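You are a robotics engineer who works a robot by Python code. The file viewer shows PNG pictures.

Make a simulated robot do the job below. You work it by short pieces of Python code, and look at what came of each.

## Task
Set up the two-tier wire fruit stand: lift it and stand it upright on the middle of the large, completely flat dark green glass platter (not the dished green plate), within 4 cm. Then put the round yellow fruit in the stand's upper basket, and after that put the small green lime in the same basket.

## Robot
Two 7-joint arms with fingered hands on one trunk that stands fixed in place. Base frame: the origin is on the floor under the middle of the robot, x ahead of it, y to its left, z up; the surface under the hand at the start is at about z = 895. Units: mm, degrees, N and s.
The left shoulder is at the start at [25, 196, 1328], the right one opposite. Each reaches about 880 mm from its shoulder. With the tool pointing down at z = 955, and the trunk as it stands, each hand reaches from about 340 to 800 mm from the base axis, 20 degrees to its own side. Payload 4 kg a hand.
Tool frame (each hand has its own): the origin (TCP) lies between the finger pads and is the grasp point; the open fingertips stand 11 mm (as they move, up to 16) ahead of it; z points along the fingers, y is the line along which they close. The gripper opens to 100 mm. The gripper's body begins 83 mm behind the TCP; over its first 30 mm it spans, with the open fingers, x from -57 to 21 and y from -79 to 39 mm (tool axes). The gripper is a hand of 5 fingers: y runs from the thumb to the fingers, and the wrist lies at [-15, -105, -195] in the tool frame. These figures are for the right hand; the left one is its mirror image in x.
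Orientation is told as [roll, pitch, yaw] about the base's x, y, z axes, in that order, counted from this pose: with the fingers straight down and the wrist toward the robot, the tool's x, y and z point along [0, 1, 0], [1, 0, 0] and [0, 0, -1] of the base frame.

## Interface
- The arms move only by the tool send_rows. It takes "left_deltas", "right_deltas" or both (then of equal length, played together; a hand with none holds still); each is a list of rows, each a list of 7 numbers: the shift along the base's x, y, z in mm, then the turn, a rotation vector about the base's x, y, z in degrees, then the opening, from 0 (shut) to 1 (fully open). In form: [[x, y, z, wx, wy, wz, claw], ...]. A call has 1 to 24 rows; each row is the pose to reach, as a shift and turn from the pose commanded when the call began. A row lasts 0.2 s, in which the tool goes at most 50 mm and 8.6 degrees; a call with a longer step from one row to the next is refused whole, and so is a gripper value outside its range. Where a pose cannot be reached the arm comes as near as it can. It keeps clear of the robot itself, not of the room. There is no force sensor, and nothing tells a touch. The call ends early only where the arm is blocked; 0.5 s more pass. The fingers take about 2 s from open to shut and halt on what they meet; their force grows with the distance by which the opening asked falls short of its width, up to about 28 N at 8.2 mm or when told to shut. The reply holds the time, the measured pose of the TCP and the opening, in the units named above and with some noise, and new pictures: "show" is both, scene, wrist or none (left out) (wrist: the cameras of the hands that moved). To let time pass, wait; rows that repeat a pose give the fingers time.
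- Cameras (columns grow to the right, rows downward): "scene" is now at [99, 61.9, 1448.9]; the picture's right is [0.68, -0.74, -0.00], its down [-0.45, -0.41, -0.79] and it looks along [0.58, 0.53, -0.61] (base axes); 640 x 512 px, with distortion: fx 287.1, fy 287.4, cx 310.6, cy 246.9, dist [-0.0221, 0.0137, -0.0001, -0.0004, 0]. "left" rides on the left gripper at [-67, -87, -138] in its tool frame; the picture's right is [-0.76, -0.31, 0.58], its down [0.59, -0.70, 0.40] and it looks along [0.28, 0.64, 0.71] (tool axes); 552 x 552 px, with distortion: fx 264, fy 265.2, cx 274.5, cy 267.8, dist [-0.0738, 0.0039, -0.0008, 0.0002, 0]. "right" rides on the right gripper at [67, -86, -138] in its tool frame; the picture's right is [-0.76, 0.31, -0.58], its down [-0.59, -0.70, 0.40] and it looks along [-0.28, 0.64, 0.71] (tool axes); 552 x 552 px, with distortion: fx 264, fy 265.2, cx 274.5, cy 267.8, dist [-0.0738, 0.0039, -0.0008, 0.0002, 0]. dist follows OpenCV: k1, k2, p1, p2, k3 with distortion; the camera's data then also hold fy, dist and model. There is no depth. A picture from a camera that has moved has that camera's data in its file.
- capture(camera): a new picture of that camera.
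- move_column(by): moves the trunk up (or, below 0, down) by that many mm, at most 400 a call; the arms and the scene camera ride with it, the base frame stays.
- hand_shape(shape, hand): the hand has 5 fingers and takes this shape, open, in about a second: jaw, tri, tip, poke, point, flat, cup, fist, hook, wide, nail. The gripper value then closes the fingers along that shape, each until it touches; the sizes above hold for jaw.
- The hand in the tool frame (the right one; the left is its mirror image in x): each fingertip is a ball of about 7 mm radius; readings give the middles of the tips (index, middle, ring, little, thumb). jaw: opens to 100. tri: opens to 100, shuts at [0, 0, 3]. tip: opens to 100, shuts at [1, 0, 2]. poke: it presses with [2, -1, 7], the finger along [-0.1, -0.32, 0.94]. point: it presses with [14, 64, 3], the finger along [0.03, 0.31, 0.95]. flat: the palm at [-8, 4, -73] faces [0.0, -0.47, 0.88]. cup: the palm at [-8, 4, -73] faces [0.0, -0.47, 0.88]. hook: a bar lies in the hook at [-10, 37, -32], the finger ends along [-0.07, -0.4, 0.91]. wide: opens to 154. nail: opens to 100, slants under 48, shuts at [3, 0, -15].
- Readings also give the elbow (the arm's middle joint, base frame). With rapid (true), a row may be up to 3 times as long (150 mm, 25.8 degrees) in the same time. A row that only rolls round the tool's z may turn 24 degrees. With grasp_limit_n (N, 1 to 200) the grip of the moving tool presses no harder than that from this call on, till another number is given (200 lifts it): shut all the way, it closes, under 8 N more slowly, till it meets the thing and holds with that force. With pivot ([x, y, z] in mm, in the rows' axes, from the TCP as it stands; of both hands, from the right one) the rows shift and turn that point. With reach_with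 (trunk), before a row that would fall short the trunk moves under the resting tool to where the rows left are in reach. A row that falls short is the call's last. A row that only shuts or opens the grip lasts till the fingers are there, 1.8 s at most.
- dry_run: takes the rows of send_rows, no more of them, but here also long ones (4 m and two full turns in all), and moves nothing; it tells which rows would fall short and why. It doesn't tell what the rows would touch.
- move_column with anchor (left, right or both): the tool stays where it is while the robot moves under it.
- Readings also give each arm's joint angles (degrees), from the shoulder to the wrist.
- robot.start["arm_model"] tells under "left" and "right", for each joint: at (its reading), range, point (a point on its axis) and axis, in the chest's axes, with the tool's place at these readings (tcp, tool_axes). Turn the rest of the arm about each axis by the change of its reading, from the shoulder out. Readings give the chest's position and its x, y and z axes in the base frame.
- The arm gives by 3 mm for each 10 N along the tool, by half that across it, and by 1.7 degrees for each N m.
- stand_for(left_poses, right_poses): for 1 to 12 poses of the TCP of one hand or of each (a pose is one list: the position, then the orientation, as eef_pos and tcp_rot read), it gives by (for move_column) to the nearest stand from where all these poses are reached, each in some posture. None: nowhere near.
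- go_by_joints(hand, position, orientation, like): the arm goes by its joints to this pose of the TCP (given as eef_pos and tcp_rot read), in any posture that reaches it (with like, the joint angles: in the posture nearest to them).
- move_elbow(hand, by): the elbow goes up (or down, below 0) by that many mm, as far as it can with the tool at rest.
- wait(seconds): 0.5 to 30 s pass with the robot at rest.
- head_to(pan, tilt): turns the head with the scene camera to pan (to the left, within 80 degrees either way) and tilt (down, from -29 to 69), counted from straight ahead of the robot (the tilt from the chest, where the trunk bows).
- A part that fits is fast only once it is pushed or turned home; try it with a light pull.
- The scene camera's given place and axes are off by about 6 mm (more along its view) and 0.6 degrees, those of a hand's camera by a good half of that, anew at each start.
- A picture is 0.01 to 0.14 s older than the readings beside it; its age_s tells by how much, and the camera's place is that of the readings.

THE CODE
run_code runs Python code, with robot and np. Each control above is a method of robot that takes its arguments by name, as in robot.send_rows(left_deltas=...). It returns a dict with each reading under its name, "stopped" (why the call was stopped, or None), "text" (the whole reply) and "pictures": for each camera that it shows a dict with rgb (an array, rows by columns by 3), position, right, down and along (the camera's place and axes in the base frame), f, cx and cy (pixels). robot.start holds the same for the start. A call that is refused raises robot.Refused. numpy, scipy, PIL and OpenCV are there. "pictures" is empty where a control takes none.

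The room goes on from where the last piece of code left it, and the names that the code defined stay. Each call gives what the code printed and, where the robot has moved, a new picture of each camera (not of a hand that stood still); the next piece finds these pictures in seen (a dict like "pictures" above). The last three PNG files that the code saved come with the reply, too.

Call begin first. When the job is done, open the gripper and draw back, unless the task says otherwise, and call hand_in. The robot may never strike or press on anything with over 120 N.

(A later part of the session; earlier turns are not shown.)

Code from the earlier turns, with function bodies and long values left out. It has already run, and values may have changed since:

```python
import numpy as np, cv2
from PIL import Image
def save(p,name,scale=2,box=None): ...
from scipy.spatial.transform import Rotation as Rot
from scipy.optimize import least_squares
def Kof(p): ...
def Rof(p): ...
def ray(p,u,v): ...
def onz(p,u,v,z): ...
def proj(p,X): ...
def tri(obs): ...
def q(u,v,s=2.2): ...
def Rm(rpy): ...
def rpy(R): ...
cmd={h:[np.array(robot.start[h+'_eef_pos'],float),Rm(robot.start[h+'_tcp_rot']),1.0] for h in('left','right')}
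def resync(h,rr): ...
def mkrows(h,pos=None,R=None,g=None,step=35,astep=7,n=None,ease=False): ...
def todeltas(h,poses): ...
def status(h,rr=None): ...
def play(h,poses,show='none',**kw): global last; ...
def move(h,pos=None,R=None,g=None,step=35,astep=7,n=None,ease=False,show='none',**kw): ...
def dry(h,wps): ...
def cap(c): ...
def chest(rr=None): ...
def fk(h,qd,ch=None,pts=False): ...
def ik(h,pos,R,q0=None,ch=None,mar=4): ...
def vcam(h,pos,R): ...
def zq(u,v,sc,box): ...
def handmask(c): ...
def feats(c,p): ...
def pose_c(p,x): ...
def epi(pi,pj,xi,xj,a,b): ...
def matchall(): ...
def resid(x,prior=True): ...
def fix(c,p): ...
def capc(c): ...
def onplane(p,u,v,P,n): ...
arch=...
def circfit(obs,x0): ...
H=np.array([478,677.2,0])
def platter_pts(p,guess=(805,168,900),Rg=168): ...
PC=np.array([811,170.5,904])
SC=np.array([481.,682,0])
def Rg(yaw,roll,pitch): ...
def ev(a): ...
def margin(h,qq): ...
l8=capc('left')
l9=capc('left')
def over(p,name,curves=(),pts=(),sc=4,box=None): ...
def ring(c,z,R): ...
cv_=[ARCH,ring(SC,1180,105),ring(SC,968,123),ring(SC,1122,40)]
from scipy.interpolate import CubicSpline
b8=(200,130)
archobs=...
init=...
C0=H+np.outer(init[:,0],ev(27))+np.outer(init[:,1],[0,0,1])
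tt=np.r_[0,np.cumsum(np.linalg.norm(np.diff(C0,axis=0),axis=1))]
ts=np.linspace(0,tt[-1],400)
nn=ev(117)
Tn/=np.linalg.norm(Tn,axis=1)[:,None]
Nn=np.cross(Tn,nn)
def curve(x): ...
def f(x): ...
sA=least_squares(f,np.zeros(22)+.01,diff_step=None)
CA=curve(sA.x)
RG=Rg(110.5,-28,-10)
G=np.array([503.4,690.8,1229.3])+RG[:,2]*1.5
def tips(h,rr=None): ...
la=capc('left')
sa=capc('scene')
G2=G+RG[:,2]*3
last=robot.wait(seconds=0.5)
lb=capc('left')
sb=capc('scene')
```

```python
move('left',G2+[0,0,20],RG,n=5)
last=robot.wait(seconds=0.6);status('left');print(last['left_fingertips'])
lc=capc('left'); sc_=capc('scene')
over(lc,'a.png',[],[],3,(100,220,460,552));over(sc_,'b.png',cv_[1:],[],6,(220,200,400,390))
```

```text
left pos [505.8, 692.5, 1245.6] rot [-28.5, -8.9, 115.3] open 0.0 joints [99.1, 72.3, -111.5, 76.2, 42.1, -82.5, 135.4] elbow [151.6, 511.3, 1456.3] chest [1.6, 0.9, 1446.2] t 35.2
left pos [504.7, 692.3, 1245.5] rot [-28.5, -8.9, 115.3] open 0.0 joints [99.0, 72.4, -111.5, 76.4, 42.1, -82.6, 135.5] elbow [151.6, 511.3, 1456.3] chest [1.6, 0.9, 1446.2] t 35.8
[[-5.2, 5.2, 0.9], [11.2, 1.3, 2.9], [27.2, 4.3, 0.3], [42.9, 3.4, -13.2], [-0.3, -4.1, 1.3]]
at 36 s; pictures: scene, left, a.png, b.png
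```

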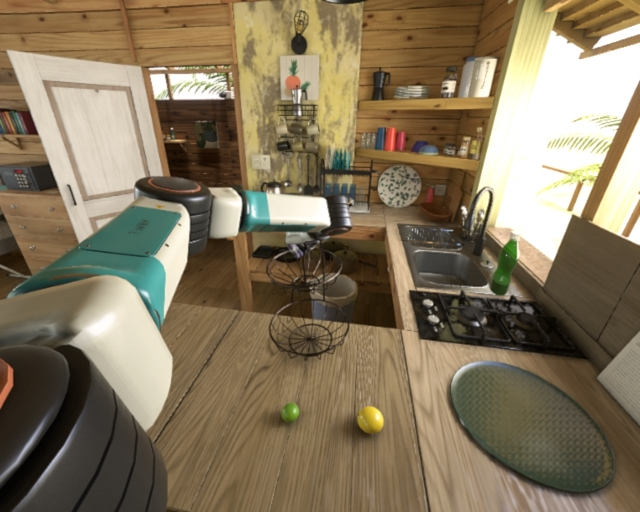

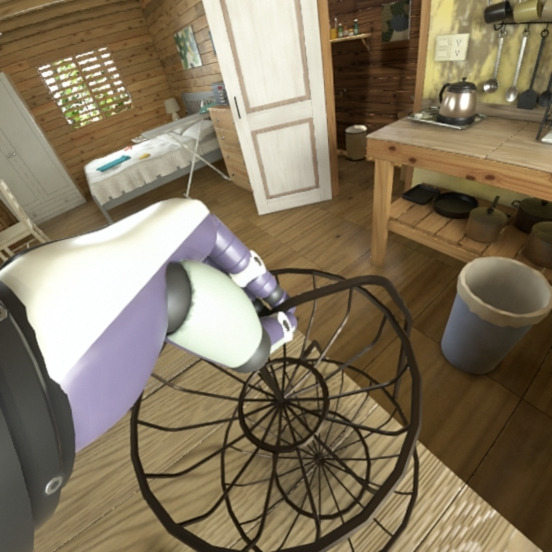

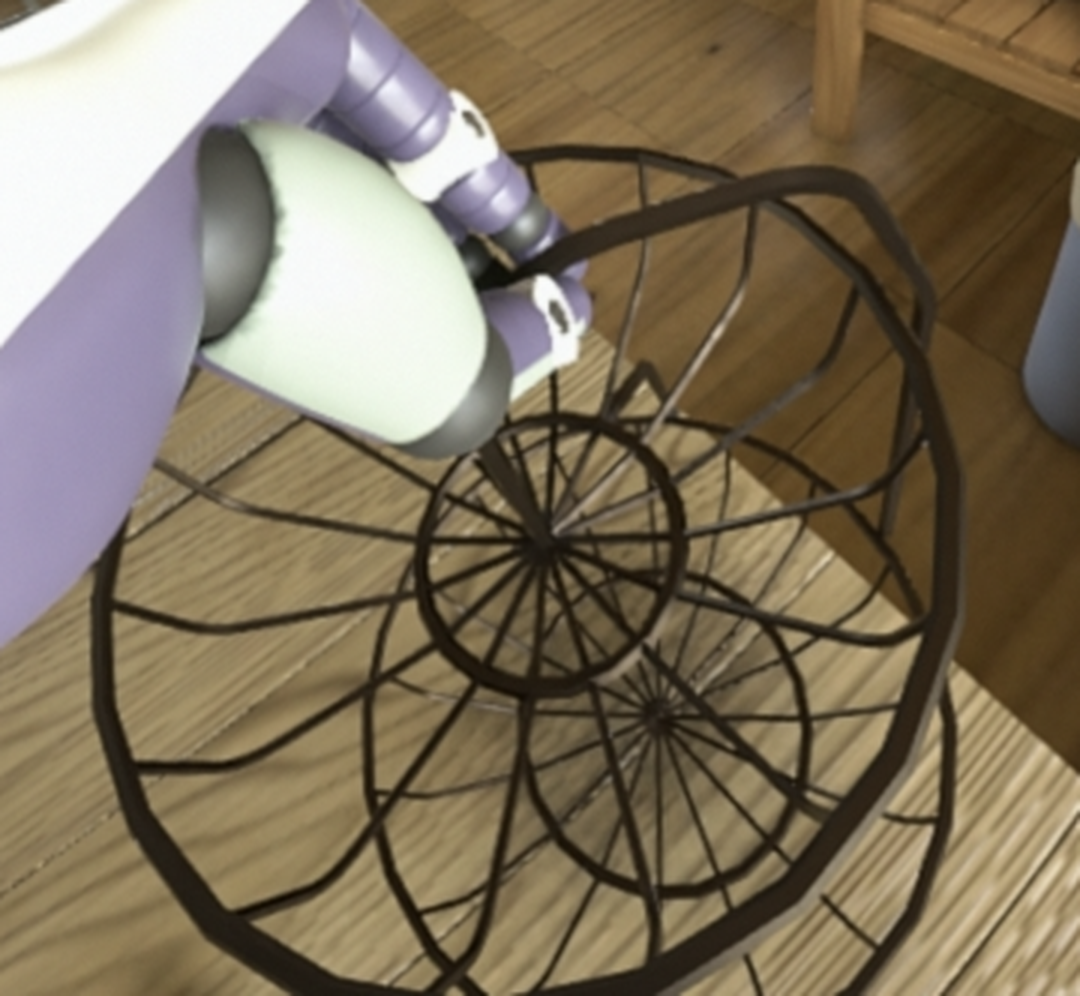

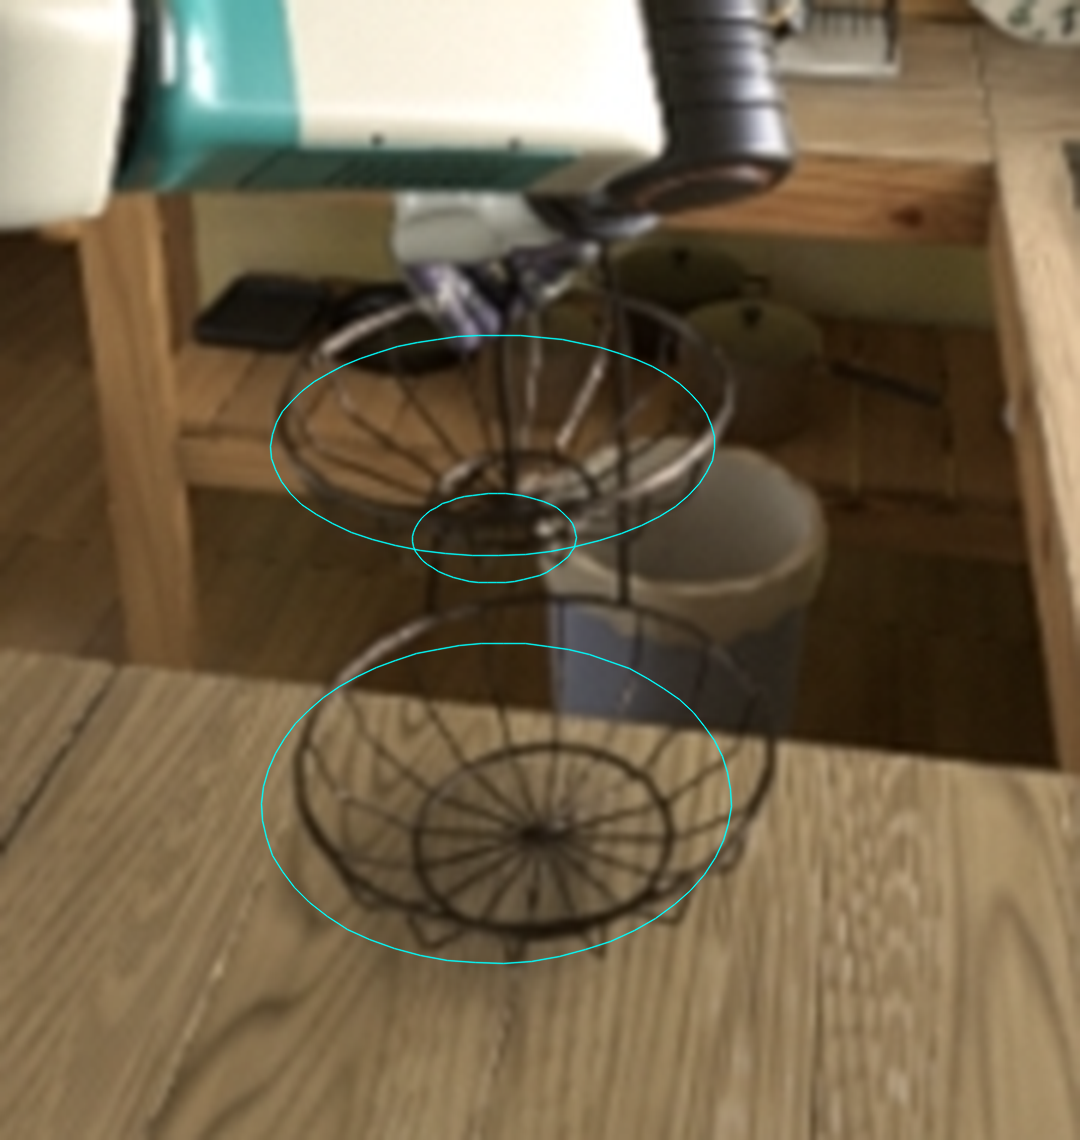

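```python
lh,e1=tri([(lc,*zq(655,716,3,(100,220))),(sc_,*zq(535,833,6,(220,200)))]);uh,e2=tri([(lc,*zq(542,547,3,(100,220))),(sc_,*zq(513,492,6,(220,200)))])
ax=(uh-lh)/np.linalg.norm(uh-lh);print(lh,e1,uh,e2,np.degrees(np.arccos(ax[2])),np.linalg.norm(uh-lh))
last=robot.wait(seconds=2.5);status('left');print(last['left_fingertips'])
ld=capc('left')
over(ld,'a.png',[],[],3,(100,220,460,552))
Image.fromarray(np.dstack([cv2.cvtColor(lc['rgb'],cv2.COLOR_RGB2GRAY)]+[cv2.cvtColor(ld['rgb'],cv2.COLOR_RGB2GRAY)]*2)).crop((100,220,460,552)).resize((1080,996),Image.LANCZOS).save('a.png')
```

```text
[506.1 677.6 923.4] [2.4, 1.0] [ 490.7  675.3 1145.5] [3.3, 0.9] 4.004228012857177 222.62832378912947
left pos [505.3, 692.2, 1246.7] rot [-28.5, -8.9, 115.3] open 0.0 joints [98.9, 72.3, -111.4, 76.2, 42.1, -82.5, 135.5] elbow [154.5, 514.0, 1455.9] chest [1.7, 0.9, 1446.2] t 38.3
[[-5.2, 5.2, 0.9], [11.2, 1.3, 2.9], [28.3, 3.2, -1.1], [42.9, 3.4, -13.2], [0.1, -4.9, 1.2]]
at 38 s; pictures: scene, a.png
```

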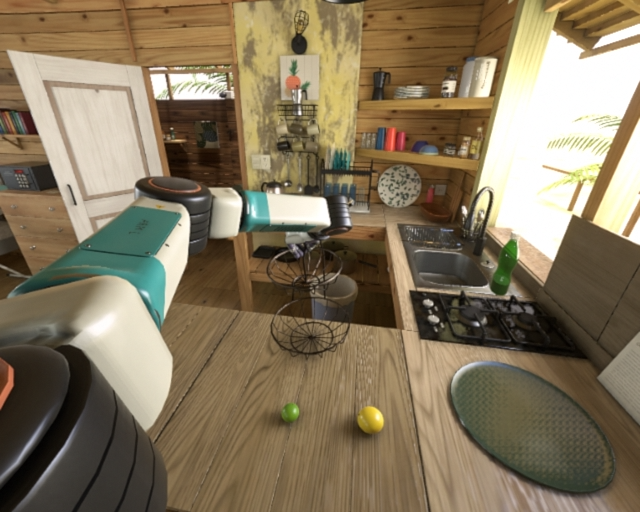

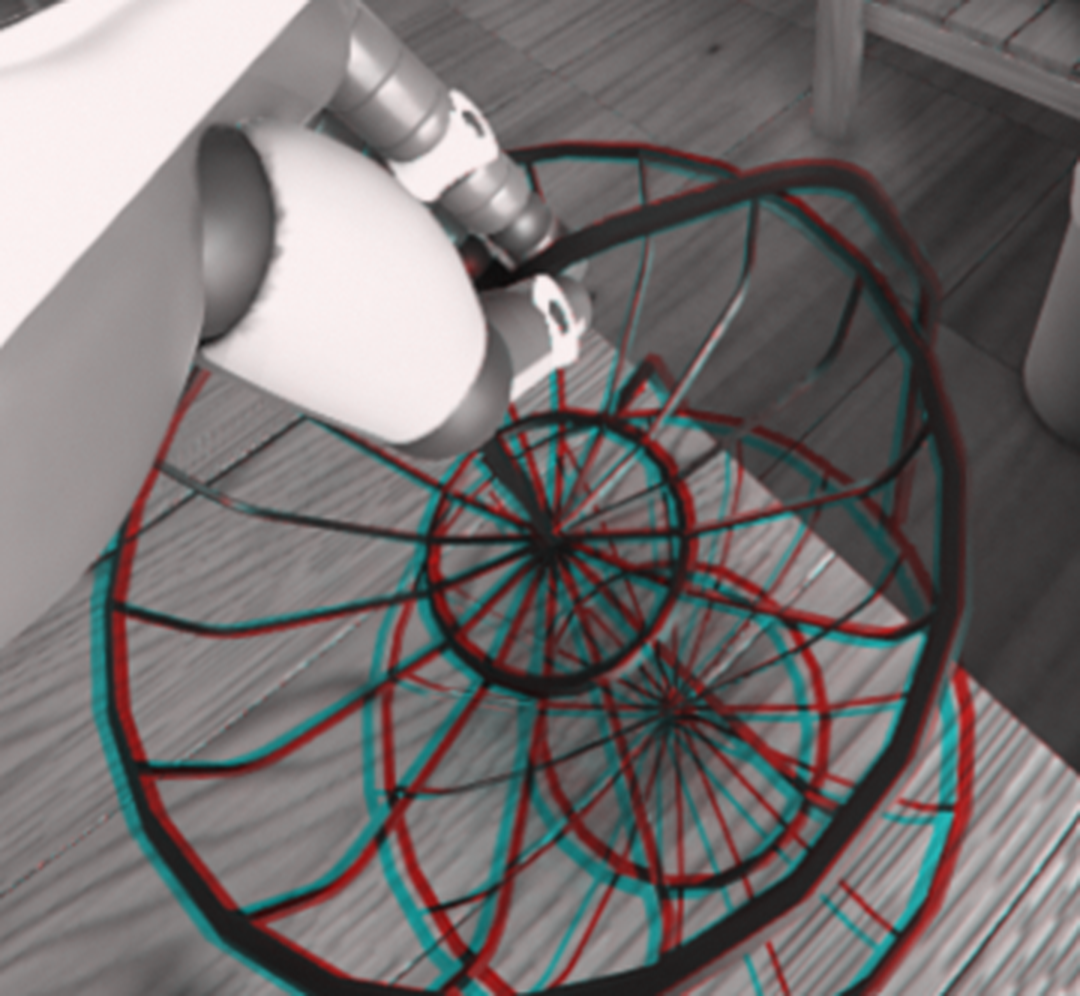

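```python
move('left',G2+[0,0,55],RG,n=6,ease=True)
def carry(t,z=None):
    yaw=110.5+(28-110.5)*t
    c=SC+(PC-SC)*t
    off=Rot.from_euler('z',yaw-110.5,degrees=True).apply(np.r_[(G2-SC)[:2],0])
    c=c+off; c[2]=z or G2[2]+55
    return c,Rg(yaw,-28,-10)
d=dry('left',[carry(t) for t in np.linspace(0.1,1,10)]+[carry(1,1228)])
def sm(n): t=np.arange(1,n+1)/n; return 3*t**2-2*t**3
if 'every row is in reach' in d['text']:
    play('left',[(*carry(0.5*t),0.0) for t in sm(24)]); status('left'); print(last['left_fingertips'])
```

```text
left pos [504.8, 693.3, 1279.4] rot [-28.5, -8.9, 115.3] open 0.0 joints [101.8, 73.1, -108.9, 77.0, 41.8, -85.8, 131.4] elbow [143.1, 515.9, 1461.0] chest [1.6, 0.9, 1446.2] t 40.0
every row is in reach
left fingertips at the last pose, as now bent (base frame): [[831.0, 146.0, 1231.0], [822.0, 155.0, 1222.0], [815.0, 172.0, 1216.0], [804.0, 188.0, 1220.0], [821.0, 145.0, 1226.0]]
left pos [669.8, 418.6, 1281.5] rot [-28.4, -8.7, 74.0] open 0.0 joints [102.8, 52.9, -110.9, 85.0, 44.5, -72.6, 125.6] elbow [246.0, 450.1, 1476.5] chest [1.7, 1.5, 1438.5] t 45.1
[[-5.1, 3.8, 0.8], [11.3, -0.5, 2.9], [26.4, -0.1, -2.0], [43.3, 0.4, -13.4], [1.0, 0.4, 0.8]]
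at 45 s; pictures: scene, left
```

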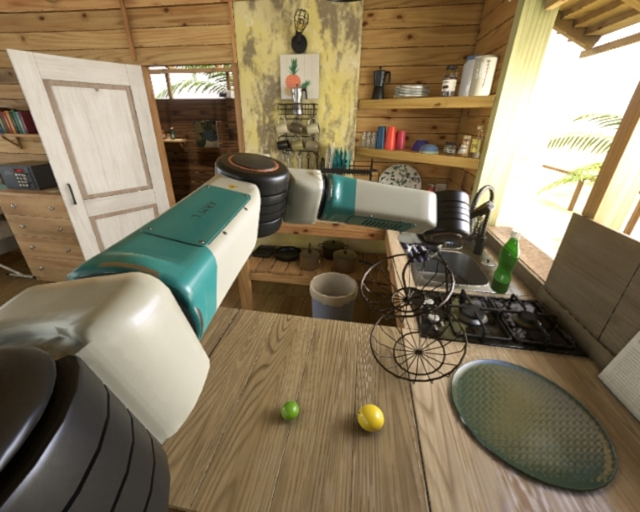

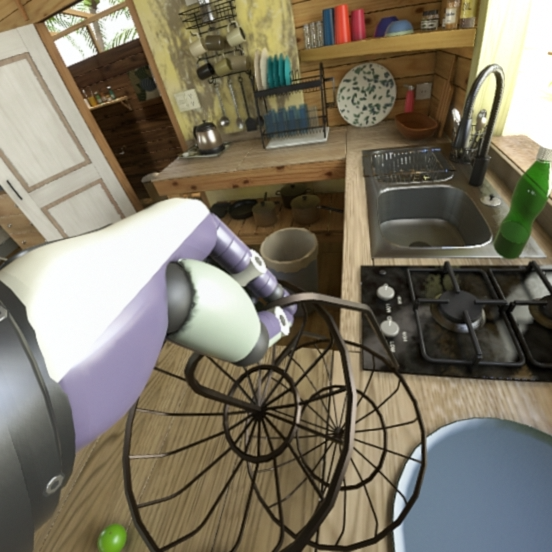

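```python
le=fix('left',seen['left'])
last=robot.wait(seconds=1.0);status('left');print(last['left_fingertips'])
lf=capc('left');sf=capc('scene')
over(lf,'a.png',[],[],3.5,(100,220,460,552));over(sf,'b.png',[],[],7,(340,220,500,400))
Image.fromarray(np.dstack([cv2.cvtColor(le['rgb'],cv2.COLOR_RGB2GRAY)]+[cv2.cvtColor(lf['rgb'],cv2.COLOR_RGB2GRAY)]*2)).crop((100,220,460,552)).resize((1080,996),Image.LANCZOS).save('c.png')
```

```text
left pos [671.5, 417.0, 1279.9] rot [-28.4, -8.7, 74.0] open 0.0 joints [102.7, 52.8, -110.9, 84.9, 44.5, -72.6, 125.6] elbow [248.8, 450.3, 1477.4] chest [1.2, 0.8, 1439.7] t 46.1
[[-5.1, 3.8, 0.8], [11.3, -0.5, 2.9], [26.4, -0.1, -2.0], [42.6, 1.7, -12.9], [1.0, 0.4, 0.8]]
at 46 s; pictures: scene, a.png, b.png, c.png
```

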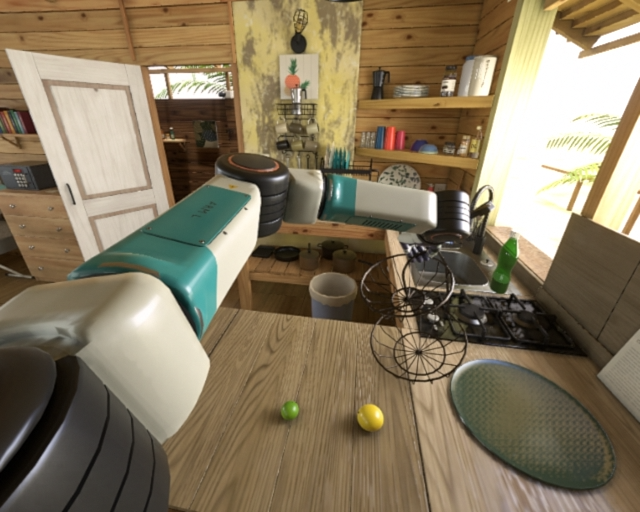

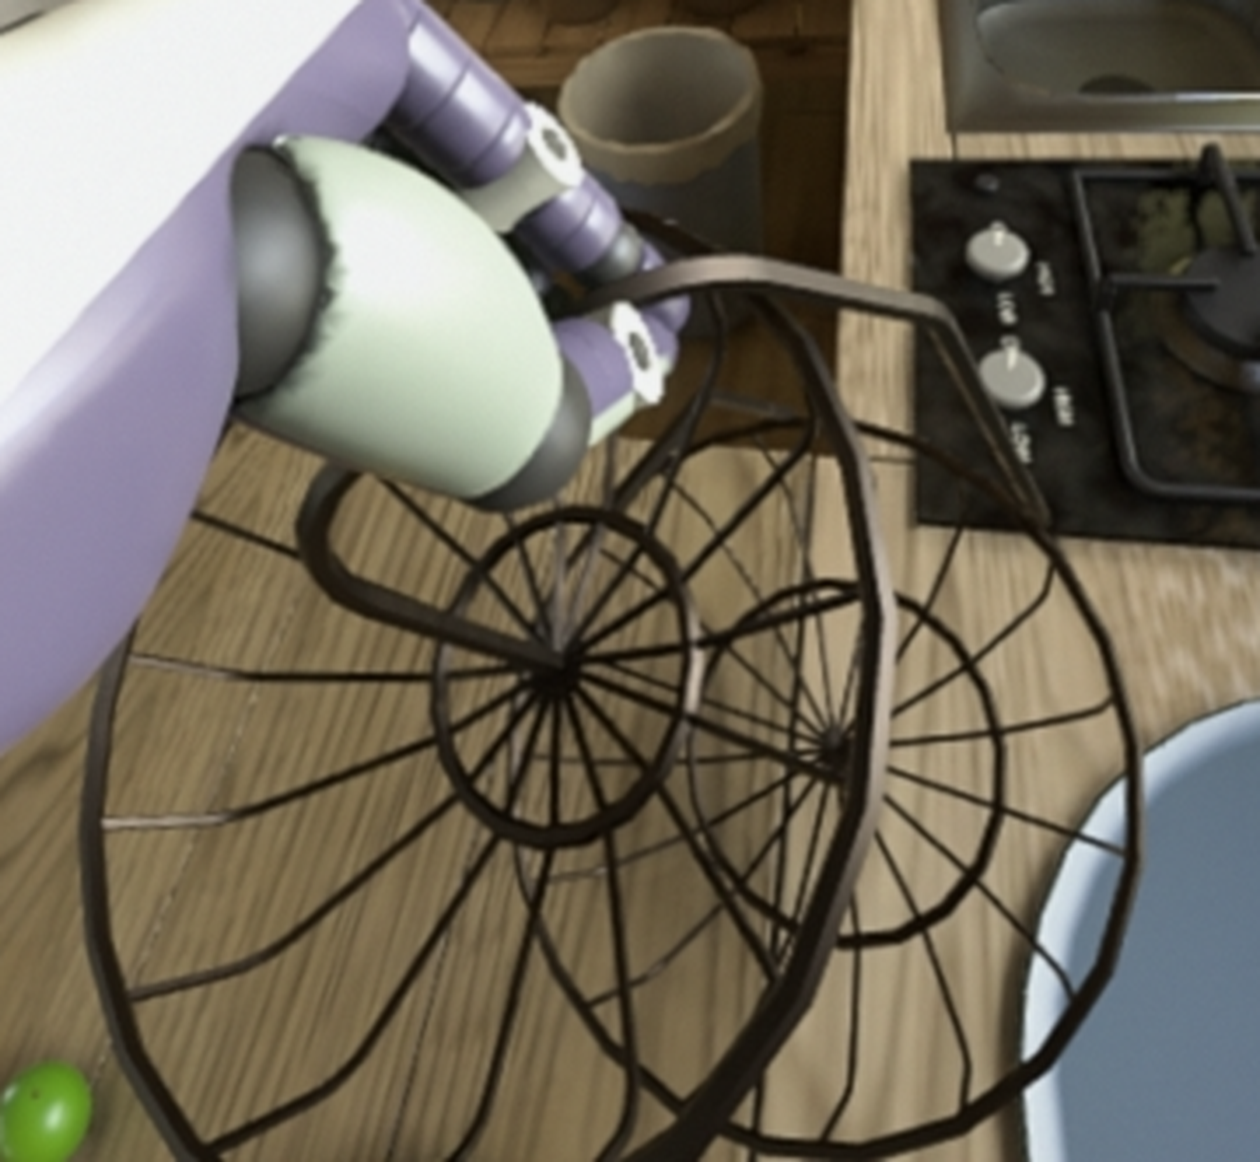

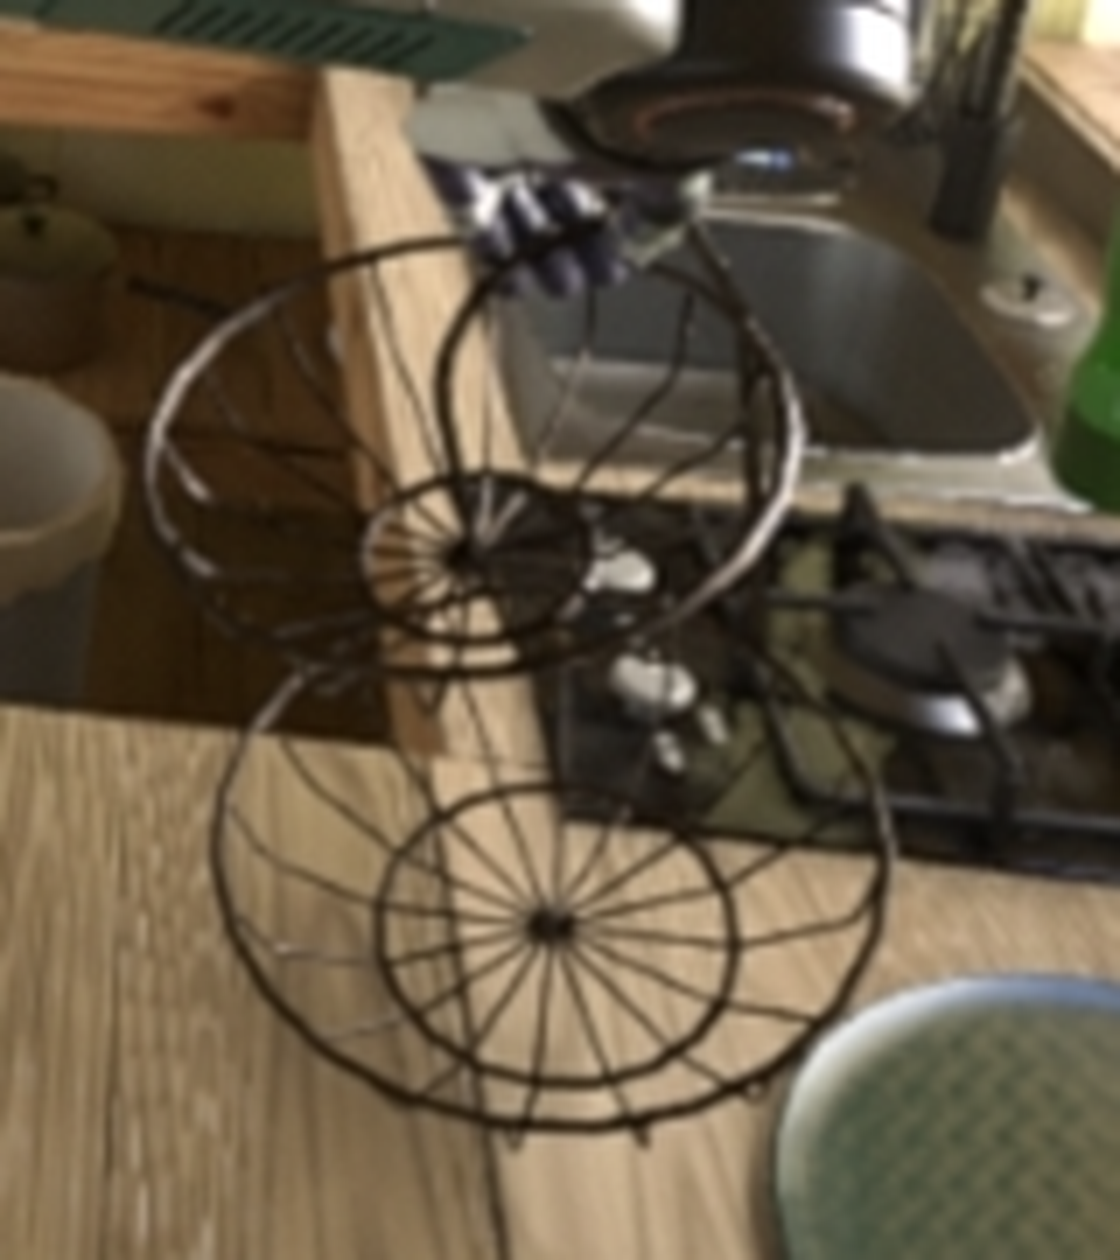

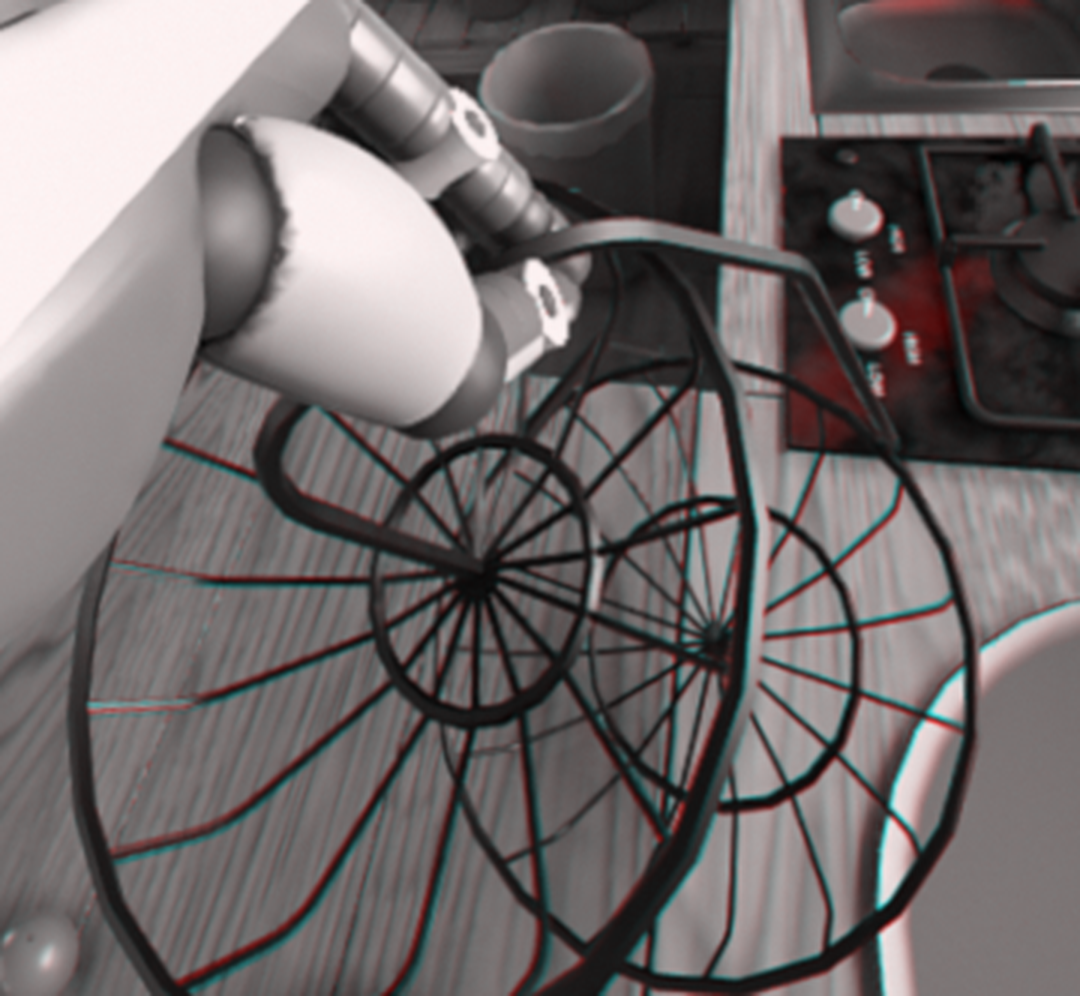

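```python
# stand model in own frame: origin base-ring centre, x toward arch
Rs0=Rot.from_euler('z',24,degrees=True).as_matrix(); Os0=np.array([481,682,900.5])
tomod=lambda X:(np.array(X)-Os0)@Rs0
M_arch=np.vstack([tomod(CA[:330:6]),[[128,0,250]],[[133,0,240]],[[127,3.5,66]]])
M_pts={'lh':np.array([0,0,0.5]),'uh':np.array([0,0,221.]),'rb':tomod([595.5,737.4,966]),'rb2':tomod([506.9,809.3,966.6])}
M_rings={'base':ring([0,0],0,69.2),'low':ring([0,0],67,124.5),'upr':ring([0,0],221,39.7),'up':ring([0,0],279,104.3)}
def place(x,X): return Rot.from_rotvec(x[3:],degrees=True).apply(X)+x[:3]
def pfit(obs,x0):
    def f(x):
        out=[]
        for p,sc,b,items in obs:
            for k,pts in items.items():
                if k in M_pts: out+=list(proj(p,place(x,M_pts[k]))[0]-zq(*pts,sc,b))
                else:
                    C=M_arch if k=='arch' else M_rings[k]
                    uv=proj(p,place(x,C));d=uv[1:]-uv[:-1]
                    for a in pts:
                        a=np.array(zq(*a,sc,b));t=np.clip(((a-uv[:-1])*d).sum(1)/(d**2).sum(1),0,1);v=a-uv[:-1]-t[:,None]*d;j=np.argmin((v**2).sum(1))
                        out.append((d[j,0]*v[j,1]-d[j,1]*v[j,0])/np.linalg.norm(d[j]))
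        return np.array(out)
    s=least_squares(f,x0,loss='soft_l1');return s.x,np.sqrt(np.mean(s.fun**2))
def report(x,h='left'):
    R=Rot.from_rotvec(x[3:],degrees=True).as_matrix()
    B=place(x,M_rings['base']);k=np.argmin(B[:,2])
    print('base',x[:3],'tilt',np.degrees(np.arccos(R[2,2])).round(1),'lean az',np.degrees(np.arctan2(R[1,2],R[0,2])).round(),'arch az',np.degrees(np.arctan2(R[1,0],R[0,0])).round(1),'lowest',B[k],'TCP in stand',(np.array(last[h+'_eef_pos'])-x[:3])@R)
def curves(x): return [place(x,M_arch)]+[place(x,c) for c in M_rings.values()]
obs=[(lf,3.5,(100,220),{'lh':(836,750),'uh':(552,675),'rb':(1043,520),'base':[(998,770),(860,942),(890,594)],'low':[(1135,860),(850,1152),(1030,1075),(1100,640)],'up':[(92,830),(150,1070),(880,620),(800,990)],'upr':[(437,690),(545,838),(697,660),(575,513)],'arch':[(312,530),(350,595),(450,630),(680,275),(740,268)]}),
(sf,7,(340,220),{'lh':(550,927),'uh':(468,555),'base':[(380,930),(560,1083),(735,940),(550,788)],'low':[(217,850),(560,1128),(888,860)],'up':[(152,460),(450,672),(797,440),(400,250)],'arch':[(443,390),(470,305)]})]
xs,e=pfit(obs,[700,400,960,0,-15,-15]);print(e);report(xs)
over(lf,'a.png',curves(xs),[],3.5,(100,220,460,552));over(sf,'b.png',curves(xs),[],7,(340,220,500,400))
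```

```text
0.8856451856023277
base [707.7 412.6 958.9] tilt 20.9 lean az 170.0 arch az -8.9 lowest [644.5 426.2 934.2] TCP in stand [ 80.6  -4.  312.9]
at 46 s; pictures: a.png, b.png
```

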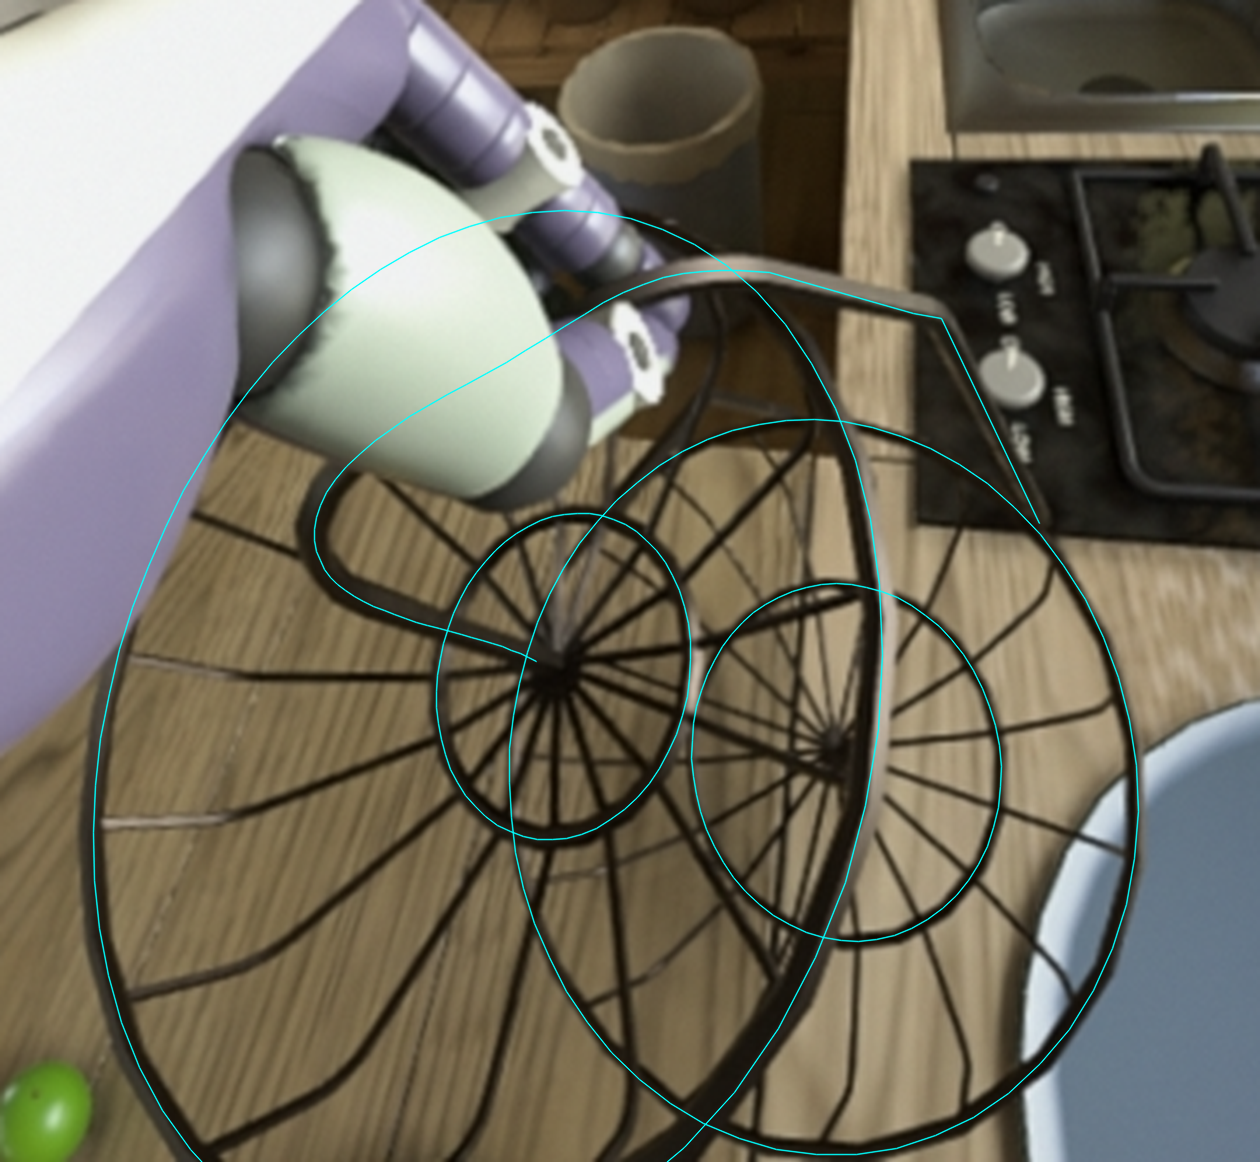

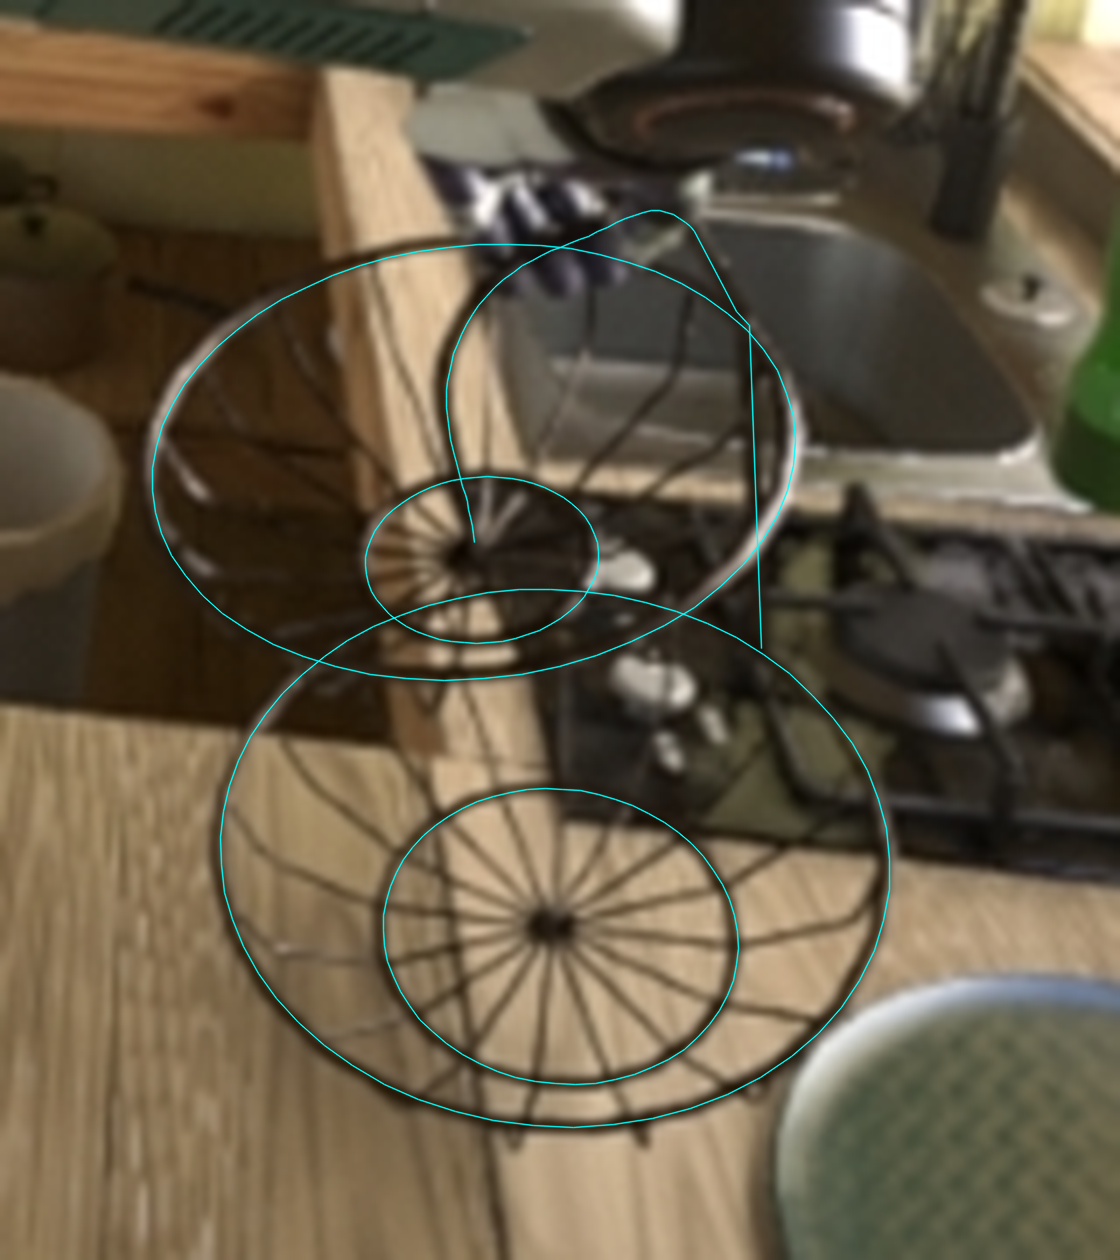

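```python
p_now=cmd['left'][0].copy()
def plan(yaw,pitch):
    az=yaw-78; piv=PC-69*ev(az); piv[2]=908
    hov=piv+27*ev(az); hov[2]=1280
    path=[(p_now+(hov-p_now)*t,Rg(69.25+(yaw-69.25)*t,-28,-10+(pitch+10)*t)) for t in np.linspace(0.2,1,5)]
    arc=[]
    for a in (21,14,7,0):
        v=Rot.from_rotvec(ev(az+90)*-a,degrees=True).apply(149.6*ev(az)+[0,0,313])
        arc.append((piv+v,Rg(yaw,-28+(21-a)*0.6,pitch)))
    return hov,path,arc
for yaw,pitch in[(10,-20),(10,-25),(5,-25),(15,-25),(10,-30)]:
    hov,path,arc=plan(yaw,pitch); qk=np.array(last['left_joint angles']);o=[]
    for p,R in path+arc:
        qk,e=ik('left',p,R,qk);P=fk('left',qk,pts=True)[2];o.append(int(np.linalg.norm(P[5]-P[1])))
    print(yaw,pitch,hov,arc[0][0],arc[-1][0],o,qk,round(e,1))
hov,path,arc=plan(10,-25)
d=dry('left',path+arc)
```

```text
10 -20 [ 795.3  209.4 1280. ] [ 795.5  209.  1253.8] [ 841.2   95.8 1221. ] [530, 539, 553, 574, 601, 603, 617, 635, 657] [  87.1    4.8 -109.7   25.2   68.5  -27.4   63.9] 0.0
10 -25 [ 795.3  209.4 1280. ] [ 795.5  209.  1253.8] [ 841.2   95.8 1221. ] [529, 536, 548, 566, 590, 593, 608, 626, 648] [  88.3    7.6 -114.3   34.    50.1  -27.1   86.6] 0.0
5 -25 [ 798.7  210.7 1280. ] [ 798.9  210.2 1253.8] [ 834.6   93.4 1221. ] [529, 537, 551, 572, 600, 603, 612, 625, 643] [  90.3   10.2 -118.4   38.6   52.6  -22.5   86. ] 0.0
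15 -25 [ 791.9  207.9 1280. ] [ 792.2  207.5 1253.8] [ 847.6   98.7 1221. ] [529, 536, 546, 562, 583, 586, 606, 629, 656] [  86.3    3.7 -111.    26.8   49.3  -30.5   85.6] 0.0
10 -30 [ 795.3  209.4 1280. ] [ 795.5  209.  1253.8] [ 841.2   95.8 1221. ] [528, 534, 544, 560, 582, 585, 600, 619, 642] [  87.6    9.3 -113.8   39.    32.8  -29.9  102.3] 0.0
every row is in reach
left fingertips at the last pose, as now bent (base frame): [[846.0, 91.0, 1224.0], [840.0, 106.0, 1216.0], [836.0, 121.0, 1216.0], [830.0, 140.0, 1222.0], [841.0, 97.0, 1220.0]]
at 46 s; pictures: scene
```

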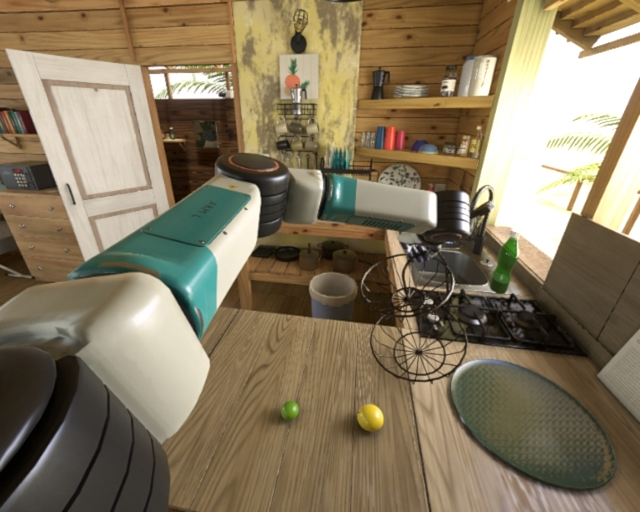

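```python
YW,PT=7,-25
hov,path,arc=plan(YW,PT); hov[2]=1284
play('left',[(p_now+(hov-p_now)*t,Rg(69.25+(YW-69.25)*t,-28,-10+(PT+10)*t),0.0) for t in sm(24)]); status('left')
last=robot.wait(seconds=1.0); print(last['left_fingertips'])
r=robot.head_to(pan=15,tilt=35); last=r
lg=capc('left');sg=capc('scene');rg_=capc('right')
xg=np.r_[PC[:2]+[0,0],963,(Rot.from_euler('z',-62,degrees=True)*Rot.from_rotvec(xs[3:],degrees=True)).as_rotvec(degrees=True)]
over(lg,'a.png',[],[],3,(100,180,500,552));over(sg,'b.png',[],[],5,(230,130,450,380));over(rg_,'c.png',[],[],4,(0,30,300,330))
```

```text
left pos [797.3, 208.9, 1286.1] rot [-30.3, -22.1, 19.2] open 0.0 joints [98.0, 34.7, -113.5, 63.1, 48.9, -20.3, 92.7] elbow [317.3, 367.5, 1466.0] chest [0.4, 0.2, 1436.1] t 52.1
[[-6.4, 3.9, 0.2], [11.3, -0.5, 2.9], [26.4, -0.1, -2.0], [42.1, 2.7, -13.0], [1.0, 0.4, 0.8]]
at 55 s; pictures: scene, left, a.png, b.png, c.png
```

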